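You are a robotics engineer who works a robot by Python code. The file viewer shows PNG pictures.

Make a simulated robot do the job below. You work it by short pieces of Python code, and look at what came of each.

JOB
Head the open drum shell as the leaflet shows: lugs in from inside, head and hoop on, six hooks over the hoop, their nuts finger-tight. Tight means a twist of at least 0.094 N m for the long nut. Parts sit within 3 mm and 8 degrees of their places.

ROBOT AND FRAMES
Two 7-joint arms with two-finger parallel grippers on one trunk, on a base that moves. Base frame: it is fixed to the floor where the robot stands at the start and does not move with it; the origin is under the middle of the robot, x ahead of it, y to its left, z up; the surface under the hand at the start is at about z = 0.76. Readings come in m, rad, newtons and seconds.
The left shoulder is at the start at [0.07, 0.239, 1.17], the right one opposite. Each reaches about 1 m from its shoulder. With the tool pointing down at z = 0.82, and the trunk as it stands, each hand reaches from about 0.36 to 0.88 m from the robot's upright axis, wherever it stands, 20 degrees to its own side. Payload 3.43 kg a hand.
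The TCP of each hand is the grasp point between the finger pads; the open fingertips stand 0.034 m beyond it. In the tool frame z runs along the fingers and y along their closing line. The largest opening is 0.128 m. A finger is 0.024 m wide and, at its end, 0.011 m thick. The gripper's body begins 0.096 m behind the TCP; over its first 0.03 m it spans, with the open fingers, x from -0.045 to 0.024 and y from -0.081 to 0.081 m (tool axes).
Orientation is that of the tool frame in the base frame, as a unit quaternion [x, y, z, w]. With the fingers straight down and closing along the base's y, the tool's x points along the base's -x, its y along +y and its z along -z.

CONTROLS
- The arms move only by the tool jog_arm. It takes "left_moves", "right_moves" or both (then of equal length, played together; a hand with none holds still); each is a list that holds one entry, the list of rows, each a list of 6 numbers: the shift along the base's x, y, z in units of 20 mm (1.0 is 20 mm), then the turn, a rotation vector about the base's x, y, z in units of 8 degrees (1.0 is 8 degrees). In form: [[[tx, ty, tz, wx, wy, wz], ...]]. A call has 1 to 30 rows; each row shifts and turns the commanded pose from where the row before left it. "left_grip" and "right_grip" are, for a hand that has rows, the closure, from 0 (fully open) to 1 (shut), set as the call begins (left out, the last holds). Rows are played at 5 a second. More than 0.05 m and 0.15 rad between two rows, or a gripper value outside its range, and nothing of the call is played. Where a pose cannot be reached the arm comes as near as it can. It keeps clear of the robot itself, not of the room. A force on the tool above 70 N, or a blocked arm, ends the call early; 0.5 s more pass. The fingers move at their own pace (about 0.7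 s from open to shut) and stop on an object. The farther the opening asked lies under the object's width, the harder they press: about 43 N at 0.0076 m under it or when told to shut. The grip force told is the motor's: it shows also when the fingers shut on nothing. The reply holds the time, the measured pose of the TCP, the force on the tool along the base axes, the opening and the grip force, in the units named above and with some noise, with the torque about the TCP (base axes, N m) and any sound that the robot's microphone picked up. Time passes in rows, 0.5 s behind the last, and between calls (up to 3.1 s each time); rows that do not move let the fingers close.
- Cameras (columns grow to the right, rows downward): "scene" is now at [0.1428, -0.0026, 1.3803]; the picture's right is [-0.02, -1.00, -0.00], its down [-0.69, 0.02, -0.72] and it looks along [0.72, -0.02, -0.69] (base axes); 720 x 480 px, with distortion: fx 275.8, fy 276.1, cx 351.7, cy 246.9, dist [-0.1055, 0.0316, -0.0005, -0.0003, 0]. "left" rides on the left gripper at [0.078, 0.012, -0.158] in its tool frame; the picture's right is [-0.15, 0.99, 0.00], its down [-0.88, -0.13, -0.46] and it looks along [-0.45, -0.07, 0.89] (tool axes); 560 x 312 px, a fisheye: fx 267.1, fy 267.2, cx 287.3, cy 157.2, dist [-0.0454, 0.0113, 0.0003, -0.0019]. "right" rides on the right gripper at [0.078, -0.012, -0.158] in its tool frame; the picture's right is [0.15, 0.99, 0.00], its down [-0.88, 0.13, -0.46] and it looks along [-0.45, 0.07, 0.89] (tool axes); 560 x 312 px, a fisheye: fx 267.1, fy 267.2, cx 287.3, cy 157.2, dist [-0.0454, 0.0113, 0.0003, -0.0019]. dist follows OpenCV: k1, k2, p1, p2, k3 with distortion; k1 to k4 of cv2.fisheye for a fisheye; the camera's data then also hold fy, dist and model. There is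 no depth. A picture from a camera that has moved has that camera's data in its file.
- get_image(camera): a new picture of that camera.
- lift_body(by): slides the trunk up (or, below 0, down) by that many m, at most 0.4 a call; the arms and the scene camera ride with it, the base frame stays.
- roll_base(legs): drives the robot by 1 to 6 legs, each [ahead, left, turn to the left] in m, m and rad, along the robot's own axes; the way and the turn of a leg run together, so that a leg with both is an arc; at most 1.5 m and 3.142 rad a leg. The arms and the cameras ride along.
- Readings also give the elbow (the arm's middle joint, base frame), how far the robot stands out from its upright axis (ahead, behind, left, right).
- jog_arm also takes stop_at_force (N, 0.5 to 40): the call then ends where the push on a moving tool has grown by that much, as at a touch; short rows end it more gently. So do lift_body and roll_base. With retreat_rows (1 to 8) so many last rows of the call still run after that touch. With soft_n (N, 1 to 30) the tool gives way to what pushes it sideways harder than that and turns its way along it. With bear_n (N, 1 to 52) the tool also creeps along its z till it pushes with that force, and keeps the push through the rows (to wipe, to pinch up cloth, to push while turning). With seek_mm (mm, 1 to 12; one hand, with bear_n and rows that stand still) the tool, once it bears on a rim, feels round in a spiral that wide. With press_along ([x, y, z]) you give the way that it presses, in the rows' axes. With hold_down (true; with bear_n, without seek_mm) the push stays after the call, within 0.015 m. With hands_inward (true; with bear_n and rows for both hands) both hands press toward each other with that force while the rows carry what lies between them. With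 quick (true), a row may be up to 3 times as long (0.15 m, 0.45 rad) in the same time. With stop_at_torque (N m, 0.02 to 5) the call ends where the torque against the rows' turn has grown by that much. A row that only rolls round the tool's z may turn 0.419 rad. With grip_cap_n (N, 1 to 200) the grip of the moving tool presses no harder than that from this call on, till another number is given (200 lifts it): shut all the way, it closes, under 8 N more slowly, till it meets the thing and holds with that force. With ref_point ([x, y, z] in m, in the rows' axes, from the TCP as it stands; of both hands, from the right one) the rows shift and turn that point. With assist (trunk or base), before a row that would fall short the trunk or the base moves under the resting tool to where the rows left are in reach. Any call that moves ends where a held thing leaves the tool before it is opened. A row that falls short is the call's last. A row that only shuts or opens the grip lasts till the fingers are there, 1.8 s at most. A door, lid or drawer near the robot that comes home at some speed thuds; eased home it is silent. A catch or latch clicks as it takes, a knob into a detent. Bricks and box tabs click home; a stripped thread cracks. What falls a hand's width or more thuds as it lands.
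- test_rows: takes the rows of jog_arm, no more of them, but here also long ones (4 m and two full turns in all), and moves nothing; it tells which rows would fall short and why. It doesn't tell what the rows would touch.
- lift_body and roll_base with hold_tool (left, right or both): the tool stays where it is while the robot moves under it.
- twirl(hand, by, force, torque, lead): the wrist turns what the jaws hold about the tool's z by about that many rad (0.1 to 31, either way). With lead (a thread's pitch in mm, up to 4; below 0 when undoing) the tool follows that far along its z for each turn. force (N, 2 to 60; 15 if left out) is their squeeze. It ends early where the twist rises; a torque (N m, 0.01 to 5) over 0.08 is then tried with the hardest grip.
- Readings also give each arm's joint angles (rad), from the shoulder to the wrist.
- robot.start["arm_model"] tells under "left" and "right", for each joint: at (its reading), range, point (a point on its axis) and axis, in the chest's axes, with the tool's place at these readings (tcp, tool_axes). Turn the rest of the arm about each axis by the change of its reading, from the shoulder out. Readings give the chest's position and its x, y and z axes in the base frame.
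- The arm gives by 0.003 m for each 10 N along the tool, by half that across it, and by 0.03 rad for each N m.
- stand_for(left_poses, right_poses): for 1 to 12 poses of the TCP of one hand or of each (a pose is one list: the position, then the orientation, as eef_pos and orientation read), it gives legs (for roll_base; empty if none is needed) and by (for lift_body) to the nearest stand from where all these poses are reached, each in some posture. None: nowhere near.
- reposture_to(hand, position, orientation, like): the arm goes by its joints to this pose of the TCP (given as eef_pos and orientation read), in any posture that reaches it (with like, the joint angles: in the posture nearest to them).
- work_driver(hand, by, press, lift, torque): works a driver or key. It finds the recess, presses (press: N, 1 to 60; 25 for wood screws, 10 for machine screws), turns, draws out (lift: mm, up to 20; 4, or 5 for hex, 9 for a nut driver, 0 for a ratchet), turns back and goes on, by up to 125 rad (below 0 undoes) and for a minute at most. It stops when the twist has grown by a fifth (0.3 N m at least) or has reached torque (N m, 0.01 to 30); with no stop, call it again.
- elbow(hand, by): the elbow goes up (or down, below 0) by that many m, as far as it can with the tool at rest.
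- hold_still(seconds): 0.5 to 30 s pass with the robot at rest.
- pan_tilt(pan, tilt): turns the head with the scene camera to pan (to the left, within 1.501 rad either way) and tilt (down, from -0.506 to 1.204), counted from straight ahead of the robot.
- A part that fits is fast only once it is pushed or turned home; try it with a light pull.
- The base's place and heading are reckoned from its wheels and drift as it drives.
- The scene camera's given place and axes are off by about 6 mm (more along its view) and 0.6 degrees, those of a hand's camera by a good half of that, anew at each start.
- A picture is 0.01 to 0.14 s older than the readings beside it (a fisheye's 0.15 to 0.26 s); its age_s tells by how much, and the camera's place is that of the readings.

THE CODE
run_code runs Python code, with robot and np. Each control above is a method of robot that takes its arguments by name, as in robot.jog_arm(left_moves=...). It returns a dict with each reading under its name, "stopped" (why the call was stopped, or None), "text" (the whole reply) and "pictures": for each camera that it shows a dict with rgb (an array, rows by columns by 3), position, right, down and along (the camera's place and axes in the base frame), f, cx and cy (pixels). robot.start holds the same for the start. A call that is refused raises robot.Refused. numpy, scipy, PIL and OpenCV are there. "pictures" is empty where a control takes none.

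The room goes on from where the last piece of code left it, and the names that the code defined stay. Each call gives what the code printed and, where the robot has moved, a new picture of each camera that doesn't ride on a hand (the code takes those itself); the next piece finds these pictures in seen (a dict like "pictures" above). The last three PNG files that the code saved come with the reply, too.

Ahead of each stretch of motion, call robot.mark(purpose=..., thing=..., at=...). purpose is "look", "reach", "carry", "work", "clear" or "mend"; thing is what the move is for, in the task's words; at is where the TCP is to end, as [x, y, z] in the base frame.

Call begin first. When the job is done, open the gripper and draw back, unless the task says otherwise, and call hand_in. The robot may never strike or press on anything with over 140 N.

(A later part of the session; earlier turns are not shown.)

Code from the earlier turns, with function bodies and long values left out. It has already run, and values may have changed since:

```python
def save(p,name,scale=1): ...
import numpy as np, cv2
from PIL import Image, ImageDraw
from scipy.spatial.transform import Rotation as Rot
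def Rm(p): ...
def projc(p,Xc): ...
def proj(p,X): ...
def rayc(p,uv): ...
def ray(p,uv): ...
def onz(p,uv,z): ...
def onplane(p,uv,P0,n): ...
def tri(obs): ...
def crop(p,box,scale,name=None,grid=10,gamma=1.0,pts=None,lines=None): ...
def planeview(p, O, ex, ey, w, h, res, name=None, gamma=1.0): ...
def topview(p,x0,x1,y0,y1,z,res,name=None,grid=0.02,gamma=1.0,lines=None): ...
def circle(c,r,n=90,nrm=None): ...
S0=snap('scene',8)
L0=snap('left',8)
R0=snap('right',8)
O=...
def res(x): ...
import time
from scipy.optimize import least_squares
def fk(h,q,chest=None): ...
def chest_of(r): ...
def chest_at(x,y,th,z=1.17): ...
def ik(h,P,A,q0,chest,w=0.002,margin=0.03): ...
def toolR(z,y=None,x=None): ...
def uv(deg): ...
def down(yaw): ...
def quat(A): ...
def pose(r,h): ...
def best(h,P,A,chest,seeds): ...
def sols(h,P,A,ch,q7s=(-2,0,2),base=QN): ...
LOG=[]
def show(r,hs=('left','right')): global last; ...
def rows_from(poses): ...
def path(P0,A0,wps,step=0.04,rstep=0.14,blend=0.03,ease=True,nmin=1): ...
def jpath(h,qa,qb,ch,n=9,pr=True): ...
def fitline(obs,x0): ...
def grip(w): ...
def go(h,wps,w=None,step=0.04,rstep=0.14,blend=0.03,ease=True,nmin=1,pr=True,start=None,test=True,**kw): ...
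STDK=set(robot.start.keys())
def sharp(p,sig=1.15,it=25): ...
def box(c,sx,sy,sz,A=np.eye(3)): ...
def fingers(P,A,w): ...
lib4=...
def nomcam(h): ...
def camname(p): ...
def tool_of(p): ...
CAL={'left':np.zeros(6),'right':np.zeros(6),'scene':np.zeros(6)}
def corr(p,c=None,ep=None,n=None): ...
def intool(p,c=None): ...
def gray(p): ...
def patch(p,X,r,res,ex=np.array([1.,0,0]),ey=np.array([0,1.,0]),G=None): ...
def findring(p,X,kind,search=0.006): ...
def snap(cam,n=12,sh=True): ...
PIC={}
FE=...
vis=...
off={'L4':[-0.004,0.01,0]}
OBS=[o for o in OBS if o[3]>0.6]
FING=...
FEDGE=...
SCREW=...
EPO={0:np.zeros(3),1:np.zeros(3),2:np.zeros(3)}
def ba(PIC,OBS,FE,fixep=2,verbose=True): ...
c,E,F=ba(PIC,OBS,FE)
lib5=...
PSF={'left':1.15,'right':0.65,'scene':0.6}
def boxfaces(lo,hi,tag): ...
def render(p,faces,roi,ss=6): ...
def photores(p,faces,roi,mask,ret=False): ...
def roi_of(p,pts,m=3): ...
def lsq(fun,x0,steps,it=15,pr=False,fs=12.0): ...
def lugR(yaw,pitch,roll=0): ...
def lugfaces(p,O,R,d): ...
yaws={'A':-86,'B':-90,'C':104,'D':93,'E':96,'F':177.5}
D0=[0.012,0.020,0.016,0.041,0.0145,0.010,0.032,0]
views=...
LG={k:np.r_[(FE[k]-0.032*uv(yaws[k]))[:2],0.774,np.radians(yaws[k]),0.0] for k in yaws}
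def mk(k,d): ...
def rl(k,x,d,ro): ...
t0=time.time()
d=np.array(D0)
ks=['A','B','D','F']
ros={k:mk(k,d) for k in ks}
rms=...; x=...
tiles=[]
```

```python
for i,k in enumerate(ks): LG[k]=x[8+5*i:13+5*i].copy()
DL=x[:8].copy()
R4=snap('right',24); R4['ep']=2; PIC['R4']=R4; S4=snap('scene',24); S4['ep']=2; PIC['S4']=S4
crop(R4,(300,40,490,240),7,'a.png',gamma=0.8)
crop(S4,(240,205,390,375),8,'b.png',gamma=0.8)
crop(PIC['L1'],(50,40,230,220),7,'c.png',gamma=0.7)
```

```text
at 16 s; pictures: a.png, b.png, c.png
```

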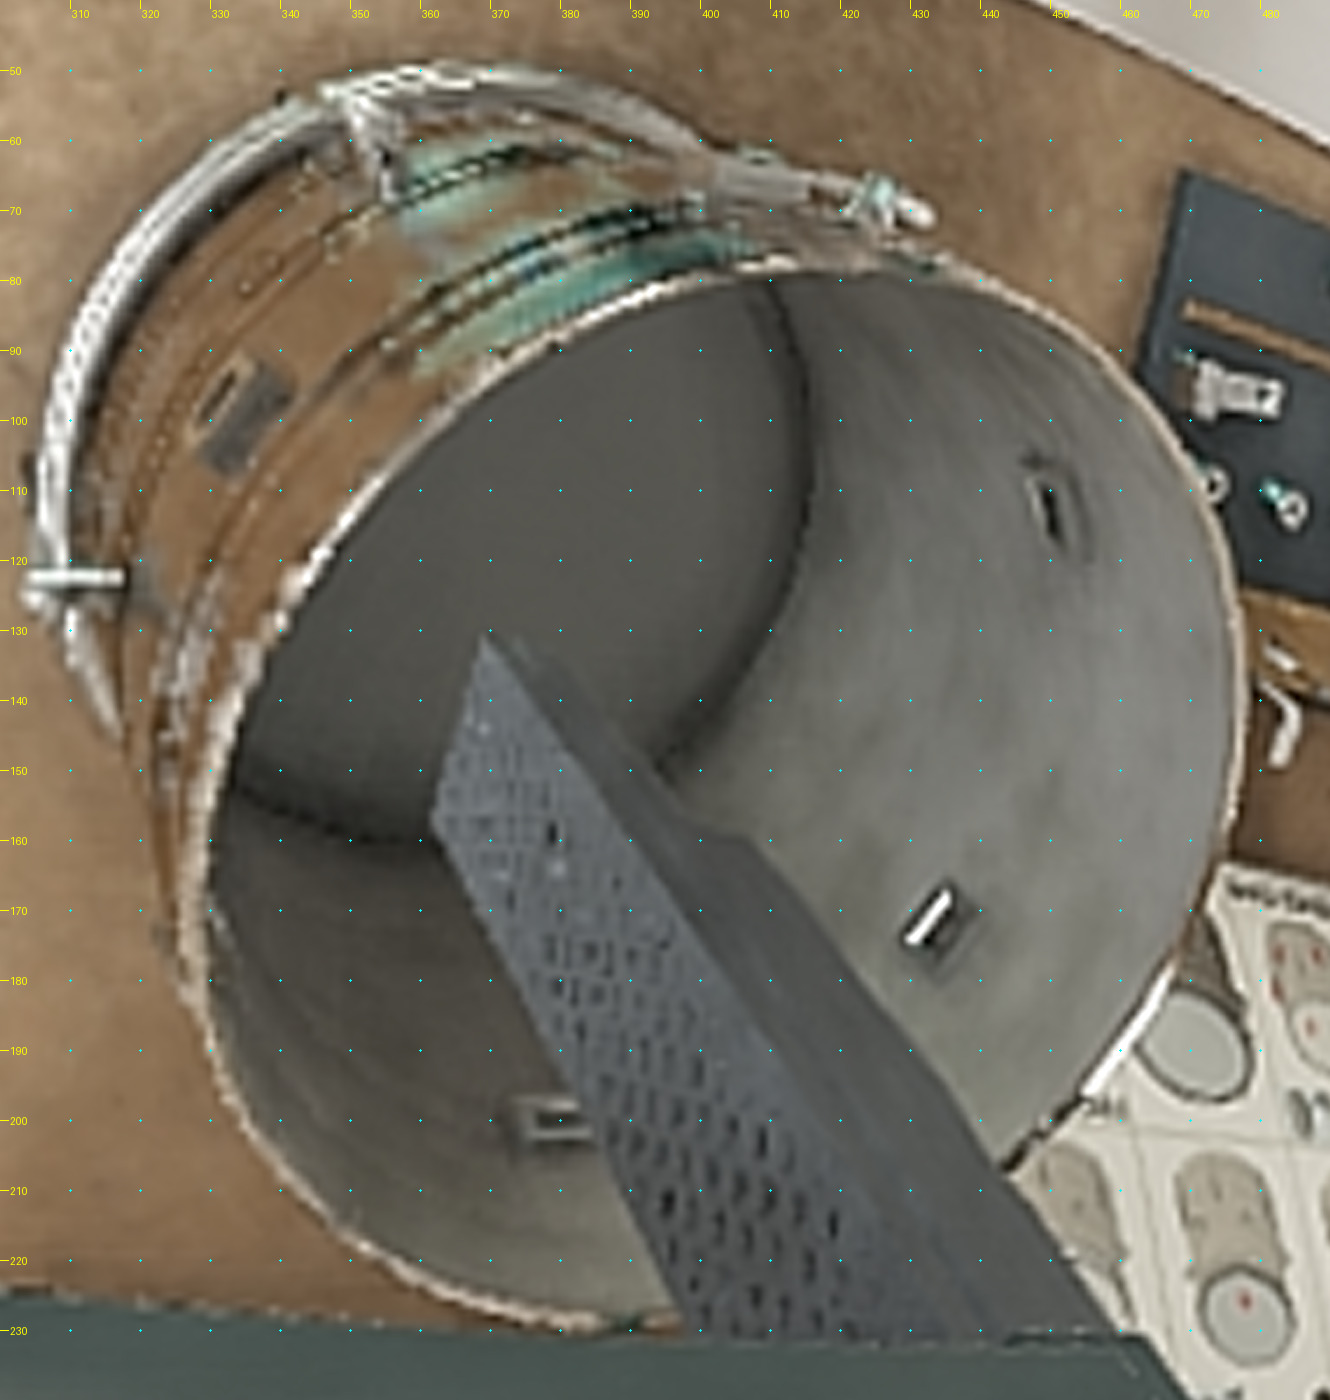

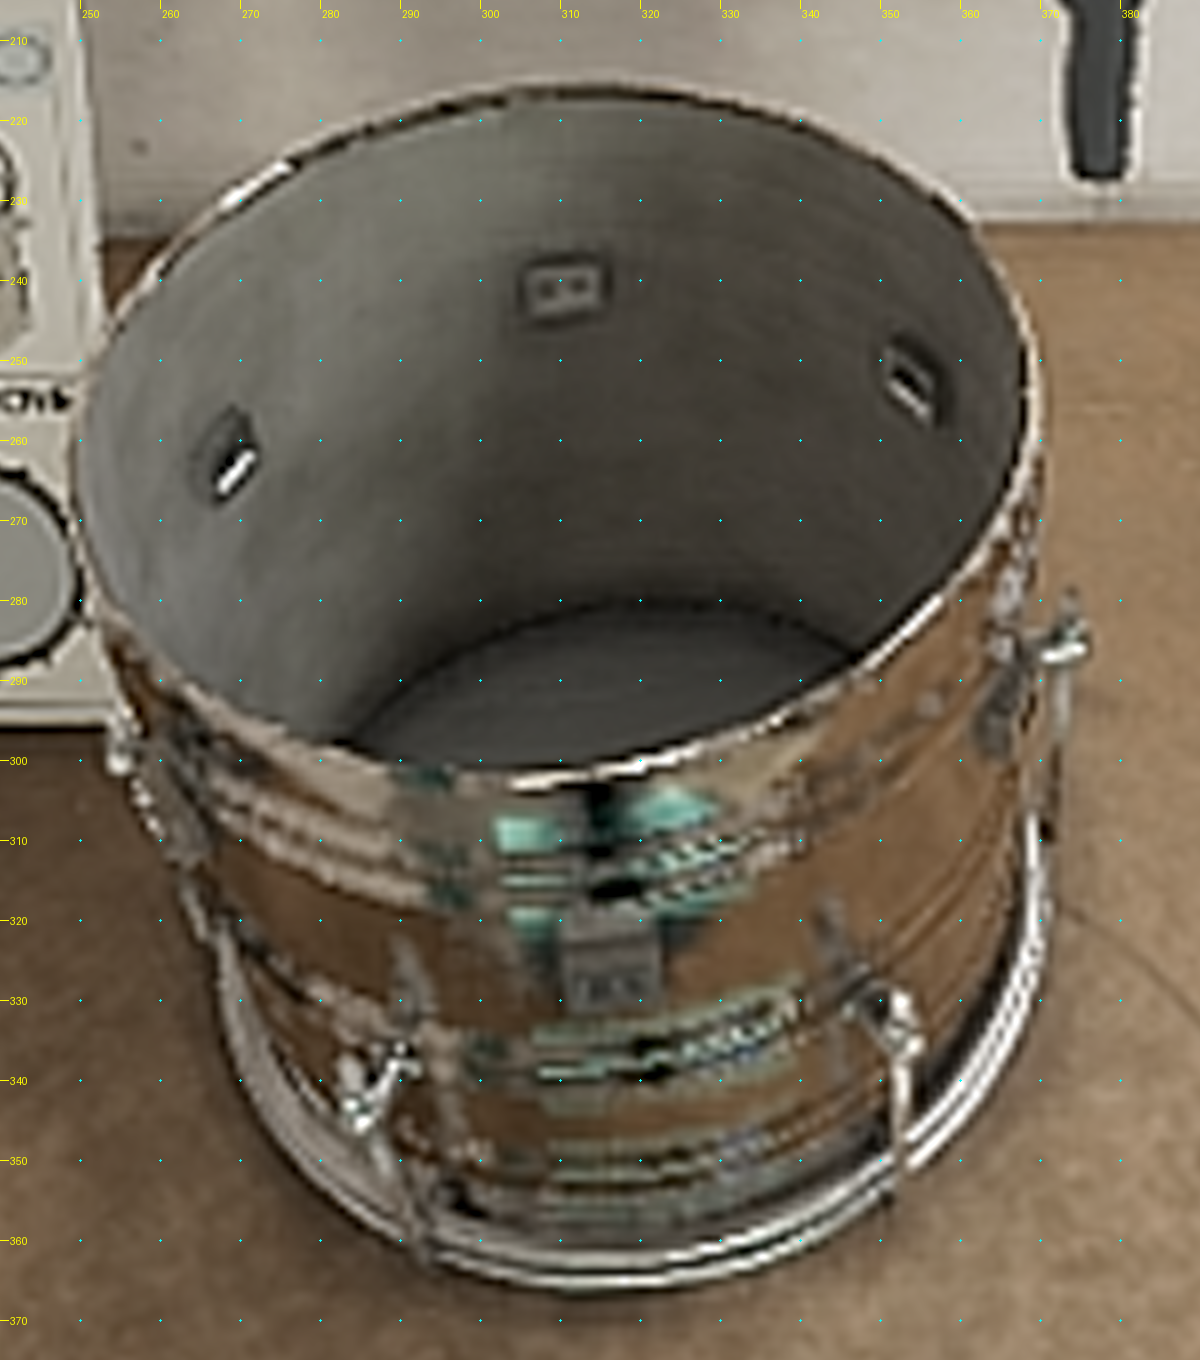

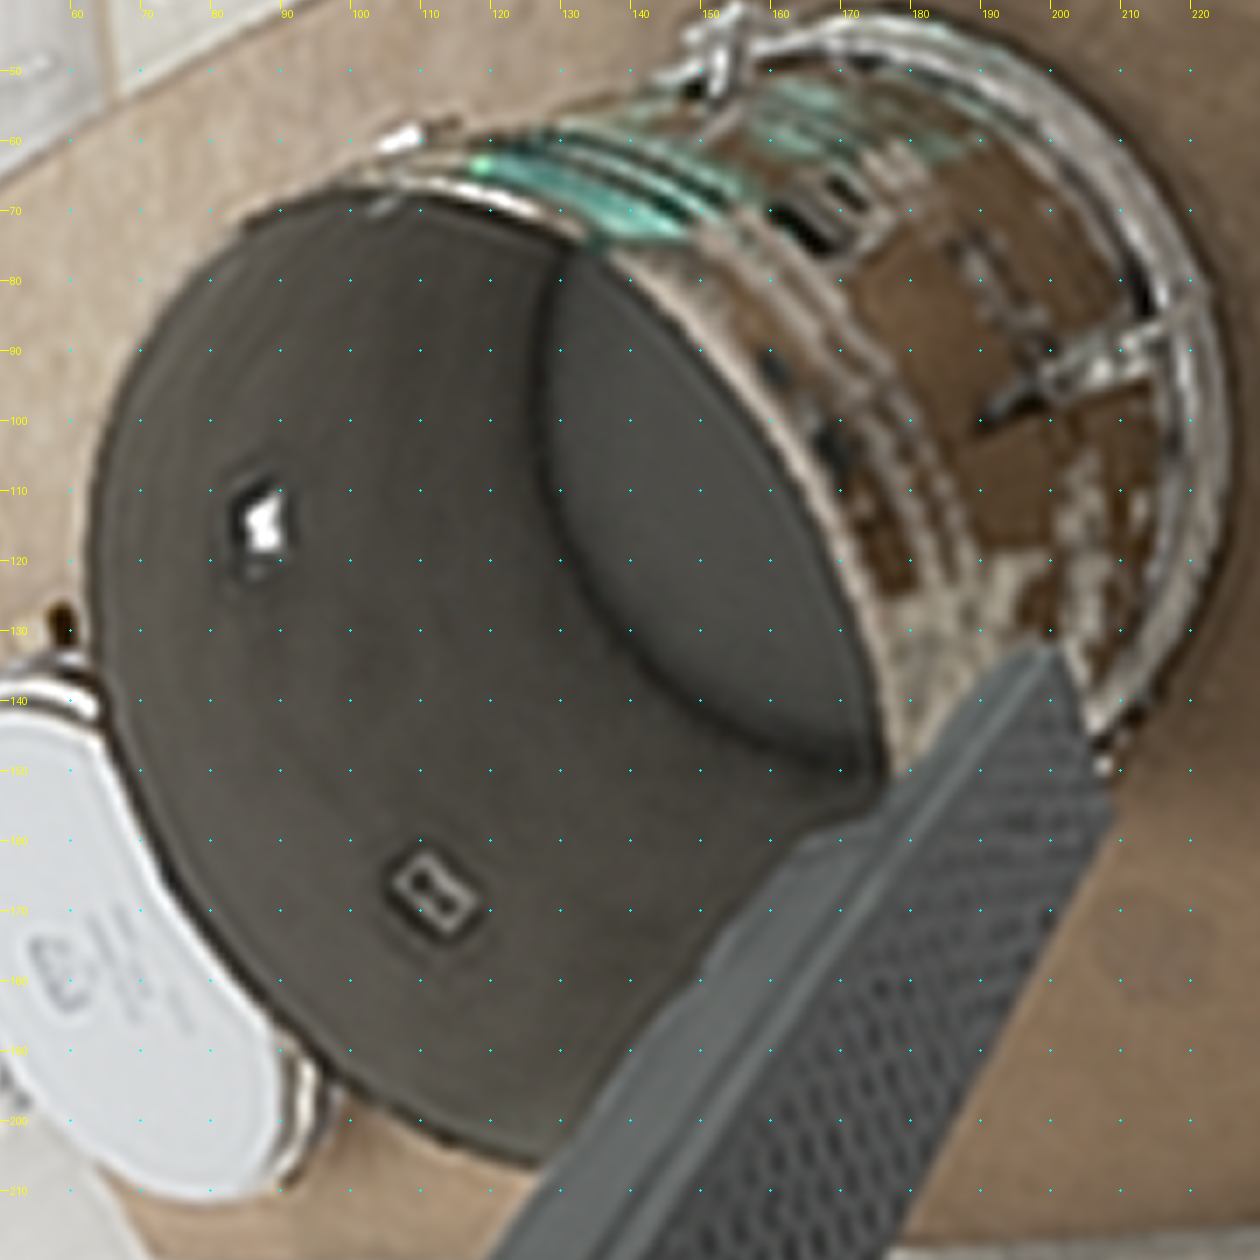

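```python
rim={'R4':[(392,82),(370,92.5),(350,113),(343,123.5),(332,145),(327.3,170),(331,192),(352,218),(380,229),(461,187),(475,160),(477,135),(470,107),(456,88.5),(440,80),(420,77.5)],
'S4':[(314,216.5),(340,220.5),(359,231.5),(369,255),(354,283.5),(338,294),(320,301),(307,302.7),(285,298.5),(262,290),(249.5,265),(254,246),(272,227.7),(295,218.5)],
'L1':[(120,68),(145,83),(163,105),(174,133),(100,66),(80,77),(65,102),(63.3,130),(72,160),(90,188),(115,203)],
'R0':[(186,163),(200,160),(225,157.7),(248,160),(270,167),(290,177.5),(310,192),(323,207),(333,225)]}
def res(x):
    o=[]
    for k,u in rim.items():
        X=onz(PIC[k],u,x[2]); o+=list(np.hypot(X[:,0]-x[0],X[:,1]-x[1])-x[3])
    return o
s=least_squares(res,[0.69,-0.15,1.02,0.13],loss='soft_l1',f_scale=0.001); print(s.x,np.round(s.fun*1000,1)); RIM=s.x
so=[('S4',0,(310.5,241.2)),('S4',5,(353.7,252.5)),('S4',1,(268.3,262.3)),('R4',1,(434,172.7)),('R4',2,(450.3,113)),('R4',0,(379.7,200)),('L1',5,(111.7,167.5)),('L1',4,(86.7,115.5)),('S0',5,(436.2,197.3)),('S0',0,(390.5,190.3))]
def res(x):
    o=[]
    for k,i,u in so: o+=list(proj(PIC[k],np.array([x[0],x[1],x[2]])+x[3]*uv(x[4]+60*i))[0]-u)
    for k,u in(('R0',(228.5,122.2)),('S0',(434.5,255))): o+=list(proj(PIC[k],np.array([x[0],x[1],x[2]])+x[5]*uv(x[4]+180))[0]-u)
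    return o
s=least_squares(res,[0.69,-0.15,0.96,0.125,12,0.145]); print(s.x,np.round(s.fun,1)); SOCK=s.x
ims=[]
for k,i in[('S4',0),('S4',5),('S4',1),('R4',1),('R4',2),('R4',0),('L1',5),('L1',4)]:
    a=SOCK[4]+60*i; c0=SOCK[:3]+SOCK[3]*uv(a); ex=uv(a-90)
    im=planeview(PIC[k],c0-0.03*ex+[0,0,0.03],ex,[0,0,-1],0.06,0.06,0.00015,gamma=0.7); dr=ImageDraw.Draw(im); dr.rectangle([200-50,200-40,200+50,200+40],outline=(255,0,255)); dr.text((3,3),k+' %d'%i); ims.append(np.array(im)[:399,:399])
Image.fromarray(np.vstack([np.hstack(ims[:4]),np.hstack(ims[4:])])).save('a.png')
```

```text
[ 0.7003 -0.1504  1.0204  0.1325] [-0.4  0.9 -0.9 -1.5 -0.2  0.9  1.1 -0.3  1.8 -1.1  2.6  0.4  1.3  2.7  1.6 -0.5 -1.  -0.5  1.2  1.  -0.  -0.3  1.6  1.4 -4.   0.5 -1.3  0.3  2.   0.9  0.7
  0.  -0.4 -2.7  1.3 -1.5 -2.5 -4.7 -5.5  1.2 -3.4  1.1  0.1  0.3  0.5 -0.6 -2.  -2.  -2.1 -0.1]
[ 0.6993 -0.1506  0.9397  0.1282 12.7694  0.1433] [ 0.  -0.1  0.1  0.5  0.3 -0.1  0.7  0.3  0.2  0.1  0.5 -0.  -0.3  0.5  0.   0.5 -0.   0.4  0.9  0.4 -0.5  0.4 -0.7  1.1]
at 16 s; pictures: a.png
```

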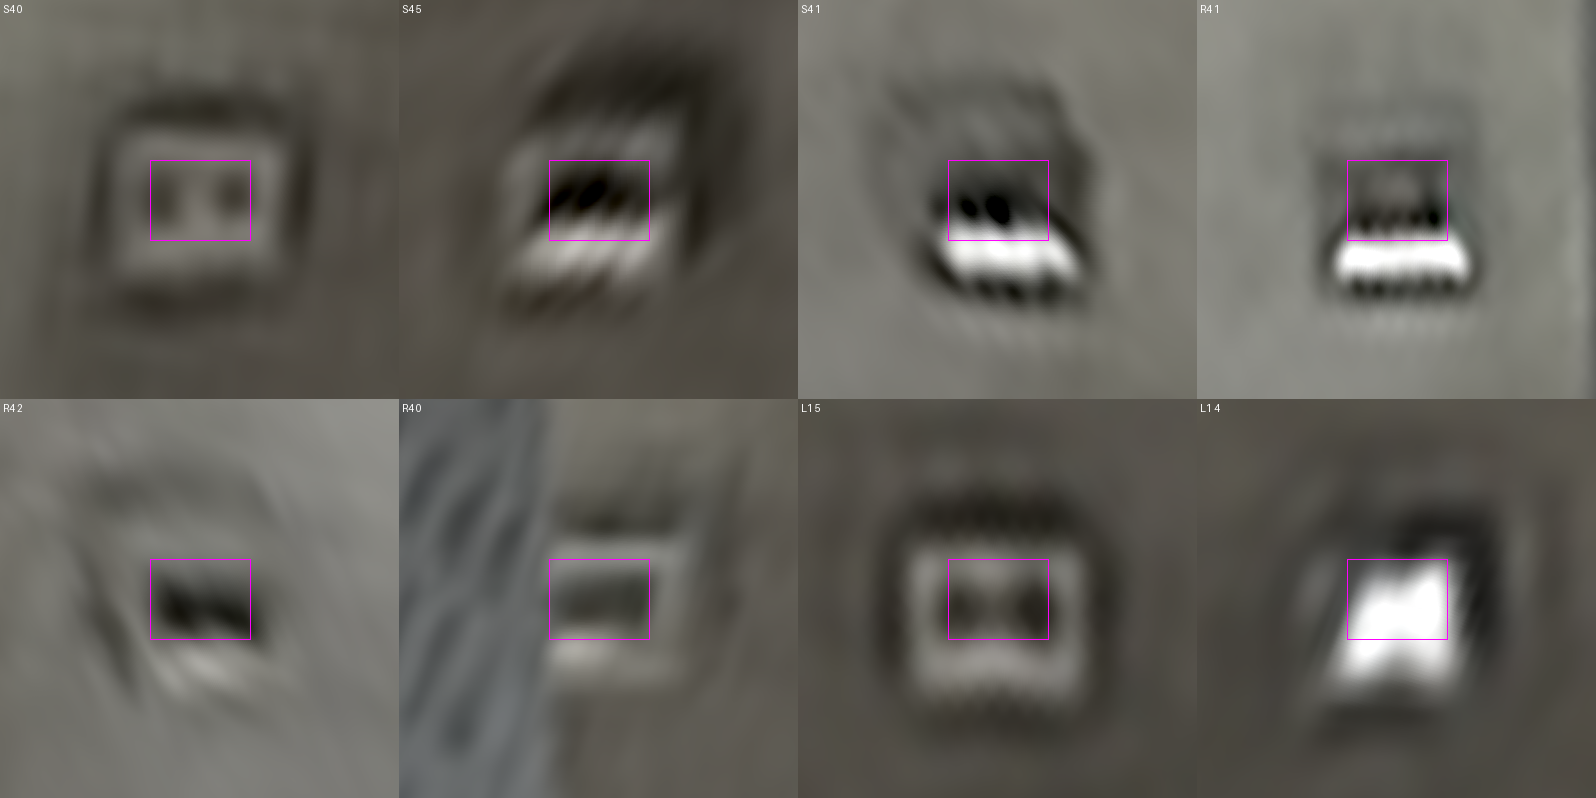

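```python
def lugpose(k):
    x=LG[k]; R=lugR(x[3],x[4]); return x[:3]+R@[0,0,-0.0023],R
def graspT(opt,lean=5):
    a=np.radians(lean); z=np.array([np.sin(a),0,-np.cos(a)]); xx=np.array([np.cos(a),0,np.sin(a)])*(1 if opt==1 else -1)
    return np.array([-0.0148,0,-0.006])-0.034*z,toolR(z,x=xx)
def still(h,n=3,w=None,**kw):
    a={h+'_moves':[[[0.]*6]*n]}
    if w is not None: a[h+'_grip']=grip(w)
    r=robot.jog_arm(**a,**kw); show(r,[h]); return r
STDK|={"left joints allow a turn about the tool's z of","right joints allow a turn about the tool's z of",'stops so far'}
O_,R_=lugpose('F'); t_,G_=graspT(1); Pg=O_+R_@t_; Ag=R_@G_; print(Pg)
robot.mark(purpose='reach',thing='first lug',at=Pg.tolist())
r=go('left',[(Pg+[0,0,0.03],Ag),(Pg,Ag)],w=0.033,step=0.025,blend=0.01)
L5=snap('left'); crop(L5,(200,40,380,200),7,'a.png',gamma=0.8,lines=[np.r_[f[1],f[1][:1]] for f in lugfaces(L5,LG['F'][:3],R_,DL)]+fingers(*pose(last,'left'),last['left_gripper_width']))
```

```text
[0.546  0.3375 0.8031]
t=17.4 stop=None
 left P=[0.5472 0.3378 0.8057] z=[-0.084  0.003 -0.996] x=[-0.996  0.026  0.084] F=[0.6, 0.6, 6.9] T=[-0.1, -0.14, 0.02] w=0.0329 gf=0.1 q=[0.419, 1.194, -0.606, 1.593, 1.227, -1.511, 0.106] elb=[0.2309, 0.3509, 1.1025]
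at 17 s; pictures: scene, a.png
```

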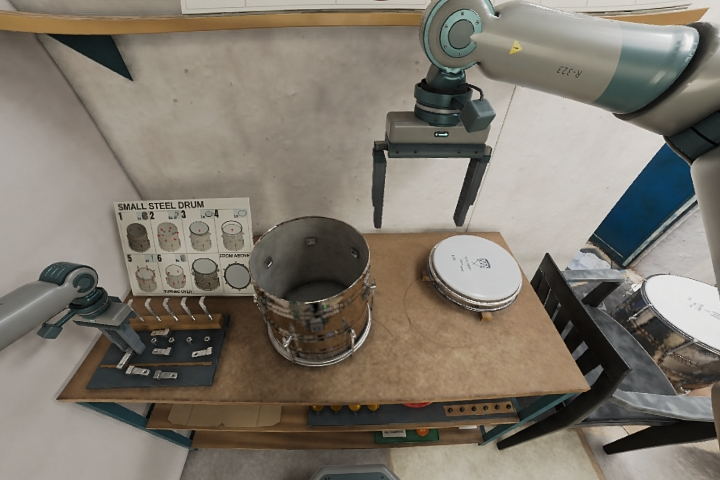

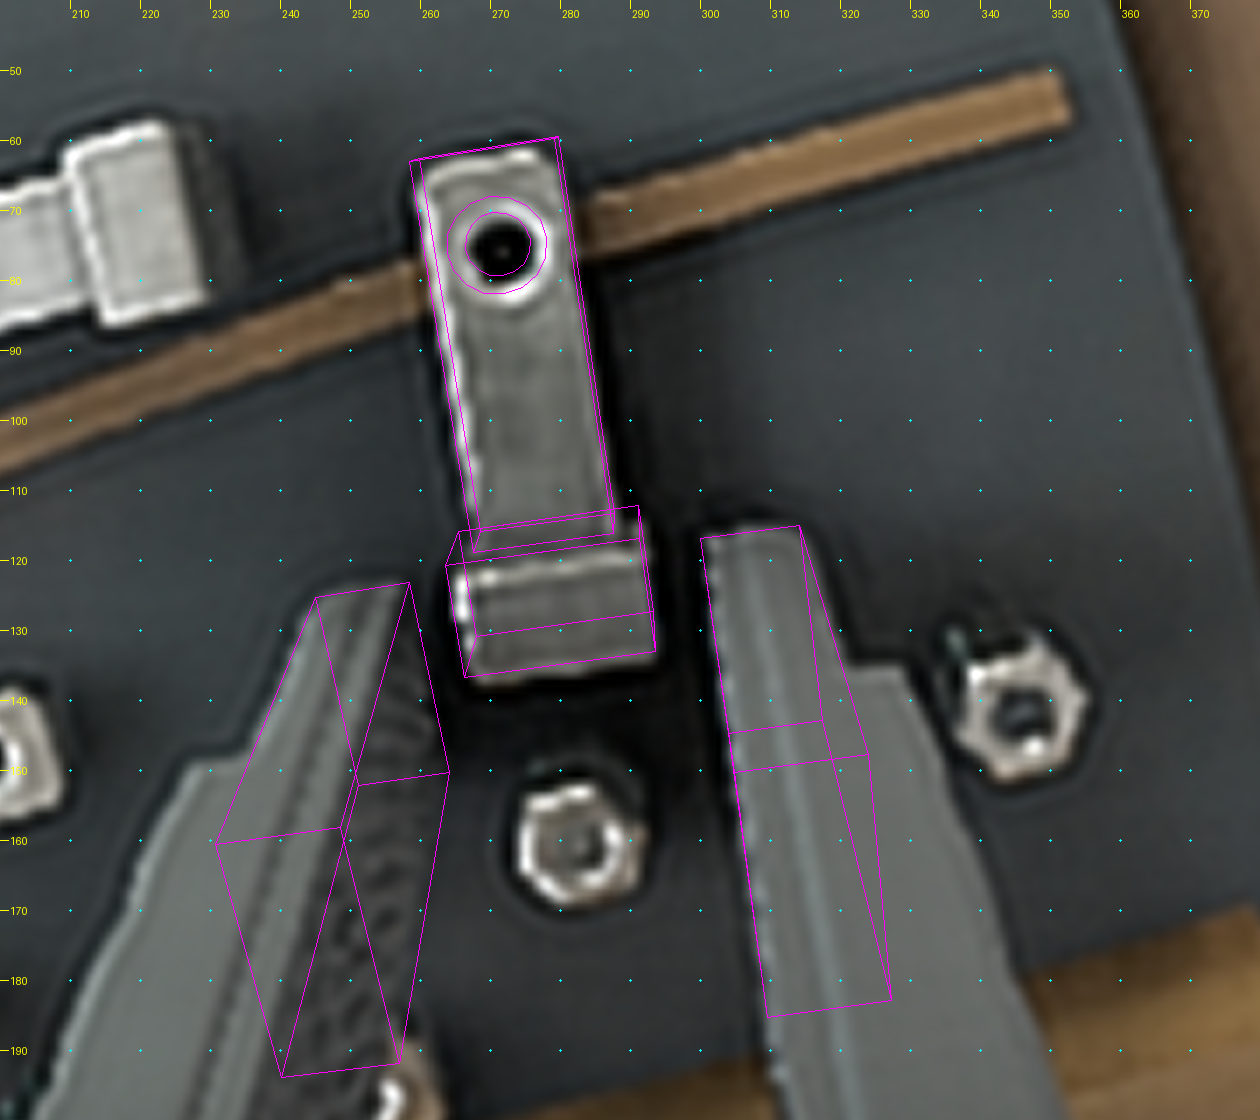

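```python
r=robot.jog_arm(left_moves=[[[-0.03,0,0.2,0,0,0],[0]*6,[0]*6,[0]*6]],left_grip=1.0); show(r,['left'])
L6=snap('left'); crop(L6,(200,40,380,200),7,'a.png',gamma=0.8,lines=[np.r_[f[1],f[1][:1]] for f in lugfaces(L6,LG['F'][:3],R_,DL)])
print(tool_of(L6))
```

```text
t=18.4 stop=None
 left P=[0.5468 0.3377 0.8059] z=[-0.094  0.001 -0.996] x=[-0.995  0.028  0.094] F=[0.3, 0.2, 0.5] T=[-0.03, 0.0, 0.0] w=0.0189 gf=42.5 q=[0.424, 1.192, -0.607, 1.593, 1.23, -1.524, 0.106] elb=[0.2322, 0.3513, 1.1014]
(array([0.5456, 0.3367, 0.8078]), array([[-0.9952,  0.0269, -0.0938],
       [ 0.0269,  0.9996,  0.0011],
       [ 0.0938, -0.0015, -0.9956]]))
at 18 s; pictures: scene, a.png
```

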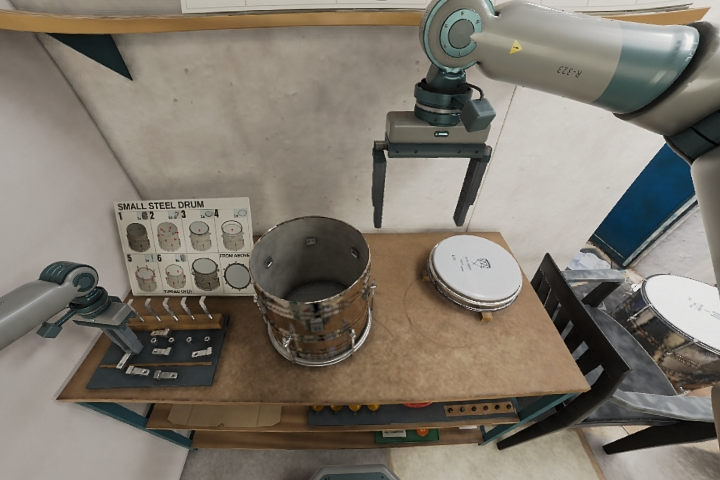

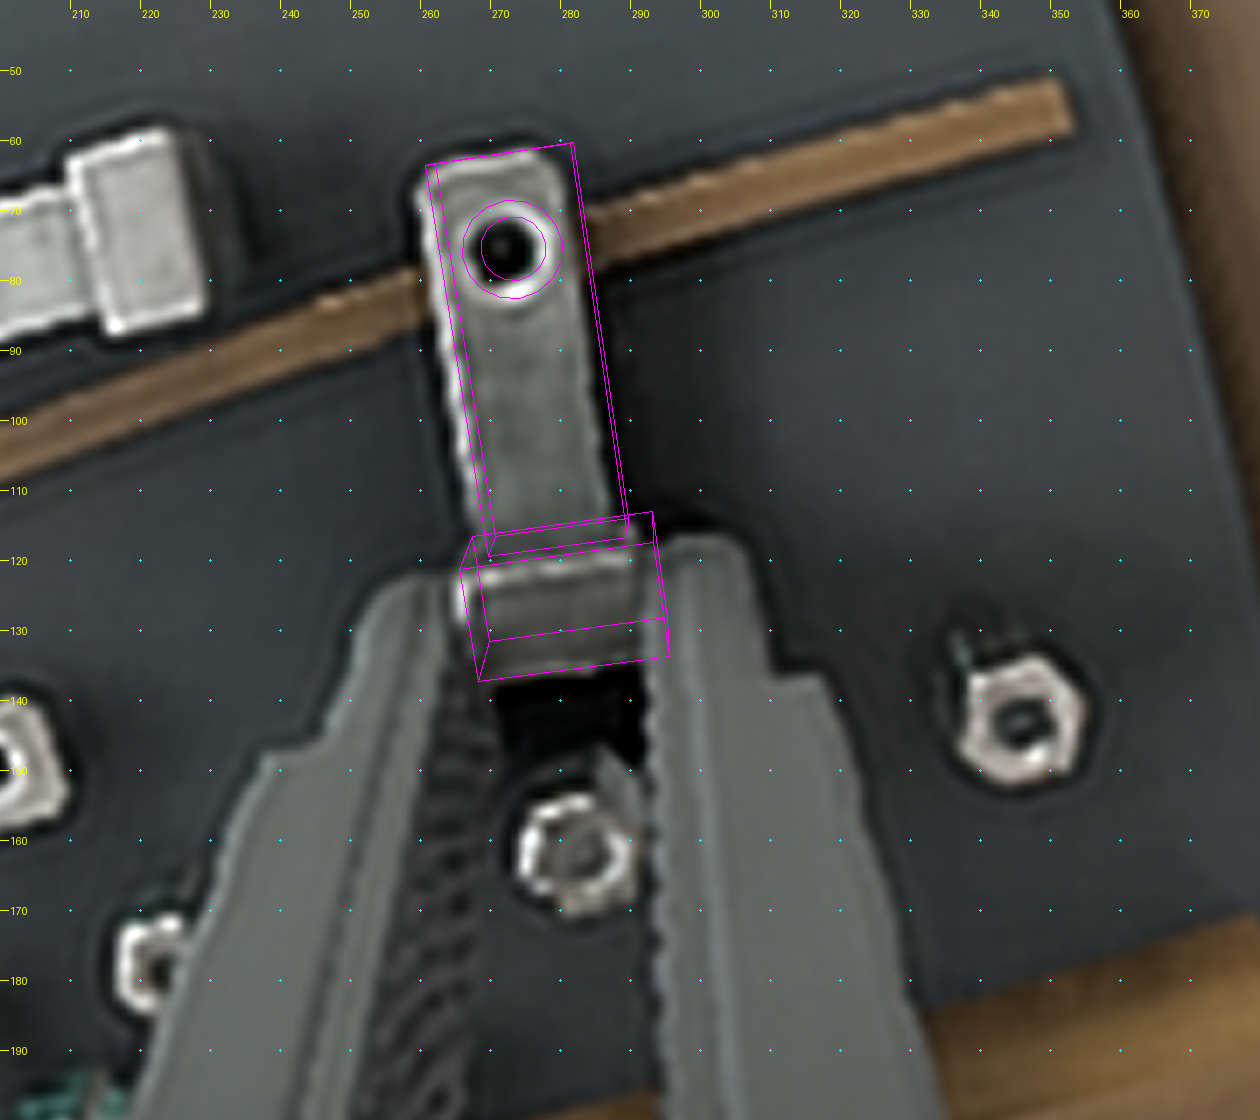

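```python
for r in LOG[3:]: print(r['clock'],r['right_eef_pos'],r['right_orientation'],r['right_joint angles'],r['chest position'],r['chest axes'][2],r['right_ft_force'],r['right_ft_torque'])
for k in('R4',): print(tool_of(PIC[k])[0])
print(tool_of(snap('right',1))[0],snap('scene',1)['raw']['position'],PIC['S4']['raw']['position'],PIC['S3']['raw']['position'])
for nm,p,r in(('L3',PIC['L3'],LOG[3]),('L4',PIC['L4'],LOG[4]),('L5',L5,LOG[5]),('L6',L6,LOG[6])):
    P,A=tool_of(p); Pr,Ar=pose(r,'left'); Pf,Af,_,_=fk('left',r['left_joint angles'],chest_of(r))
    print(nm,P,np.round((Pr-P)*1000,1),np.round(Rot.from_matrix(Ar@A.T).as_rotvec()*1000,1),'fk',np.round((Pf-P)*1000,1),np.round(Rot.from_matrix(Af@A.T).as_rotvec()*1000,1))
for nm,p in(('L5',L5),('L6',L6)):
    print(nm,[ (f,np.round((findring(p,FE[f],'nut' if f[0]=='N' else 'hole',0.004)[2]-FE[f])[:2]*1000,1).tolist()) for f in['N1','N2','N5','N6','A','B','D']])
```

```text
14.0 [0.6475, -0.3606, 1.1946] [-0.051, 0.999, 0.0, -0.001] [1.88, 0.572, -1.454, 1.965, -1.22, 1.726, -1.705] [0.1353, -0.2932, 1.2504] [0.0036, 0.0015, 1.0] [-0.2, 1.0, -0.6] [0.01, -0.02, 0.0]
16.2 [0.6477, -0.3607, 1.1944] [-0.051, 0.999, 0.0, -0.001] [1.878, 0.574, -1.454, 1.965, -1.22, 1.726, -1.707] [0.1349, -0.2928, 1.2504] [0.0032, 0.0017, 1.0] [-0.1, -0.5, -0.7] [-0.02, -0.01, -0.02]
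17.4 [0.6475, -0.3623, 1.1946] [-0.051, 0.999, 0.0, -0.001] [1.878, 0.574, -1.454, 1.965, -1.22, 1.724, -1.707] [0.1346, -0.293, 1.2506] [0.0027, 0.0009, 1.0] [1.7, 0.0, -0.2] [0.0, 0.02, 0.03]
18.4 [0.6478, -0.3619, 1.1961] [-0.051, 0.999, 0.0, -0.001] [1.88, 0.574, -1.454, 1.965, -1.22, 1.726, -1.707] [0.1356, -0.292, 1.2499] [0.0032, 0.0017, 1.0] [-0.3, 0.2, 0.0] [-0.01, -0.03, 0.0]
[ 0.6491 -0.3614  1.1958]
[ 0.6487 -0.3613  1.1961] [ 0.2712 -0.2804  1.4619] [ 0.2712 -0.2803  1.462 ] [ 0.2718 -0.2807  1.4619]
L3 [0.7251 0.2334 1.0271] [ 0.3  1.5 -1.9] [ 1.3  2.2 -0.4] fk [-4.3  0.7 -0.4] [ 2.9 -3.5 -0.9]
L4 [0.5395 0.325  0.8739] [-0.3 -0.4 -0.1] [-1.2  1.6 -2.8] fk [-3.2 -0.   1. ] [-2.4 -2.9 -0.3]
L5 [0.5461 0.338  0.8079] [ 1.1 -0.2 -2.2] [-0.9  1.1  2.2] fk [-2.3  0.9  0.3] [-0.1 -2.1  2. ]
L6 [0.5456 0.3367 0.8078] [ 1.2  1.  -1.9] [ 0.1  0.1 -1.1] fk [-1.9  1.6  0.3] [-0.3 -3.6 -0.2]
L5 [('N1', [0.6, -1.2]), ('N2', [0.6, -1.2]), ('N5', [1.2, -0.6]), ('N6', [0.8, 0.4]), ('A', [0.4, -1.0]), ('B', [0.4, 0.0]), ('D', [0.6, -0.2])]
L6 [('N1', [1.2, -2.6]), ('N2', [1.6, -3.0]), ('N5', [1.4, -2.0]), ('N6', [1.0, -1.0]), ('A', [1.0, -3.0]), ('B', [0.6, -1.6]), ('D', [1.2, -1.8])]
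at 18 s; pictures: none, as the robot has not moved
```

```python
crop(PIC['R4'],(100,60,240,200),9,'a.png')
crop(PIC['S4'],(415,225,535,330),11,'b.png')
crop(PIC['S0'],(470,178,580,262),12,'c.png')
```

```text
at 18 s; pictures: a.png, b.png, c.png
```

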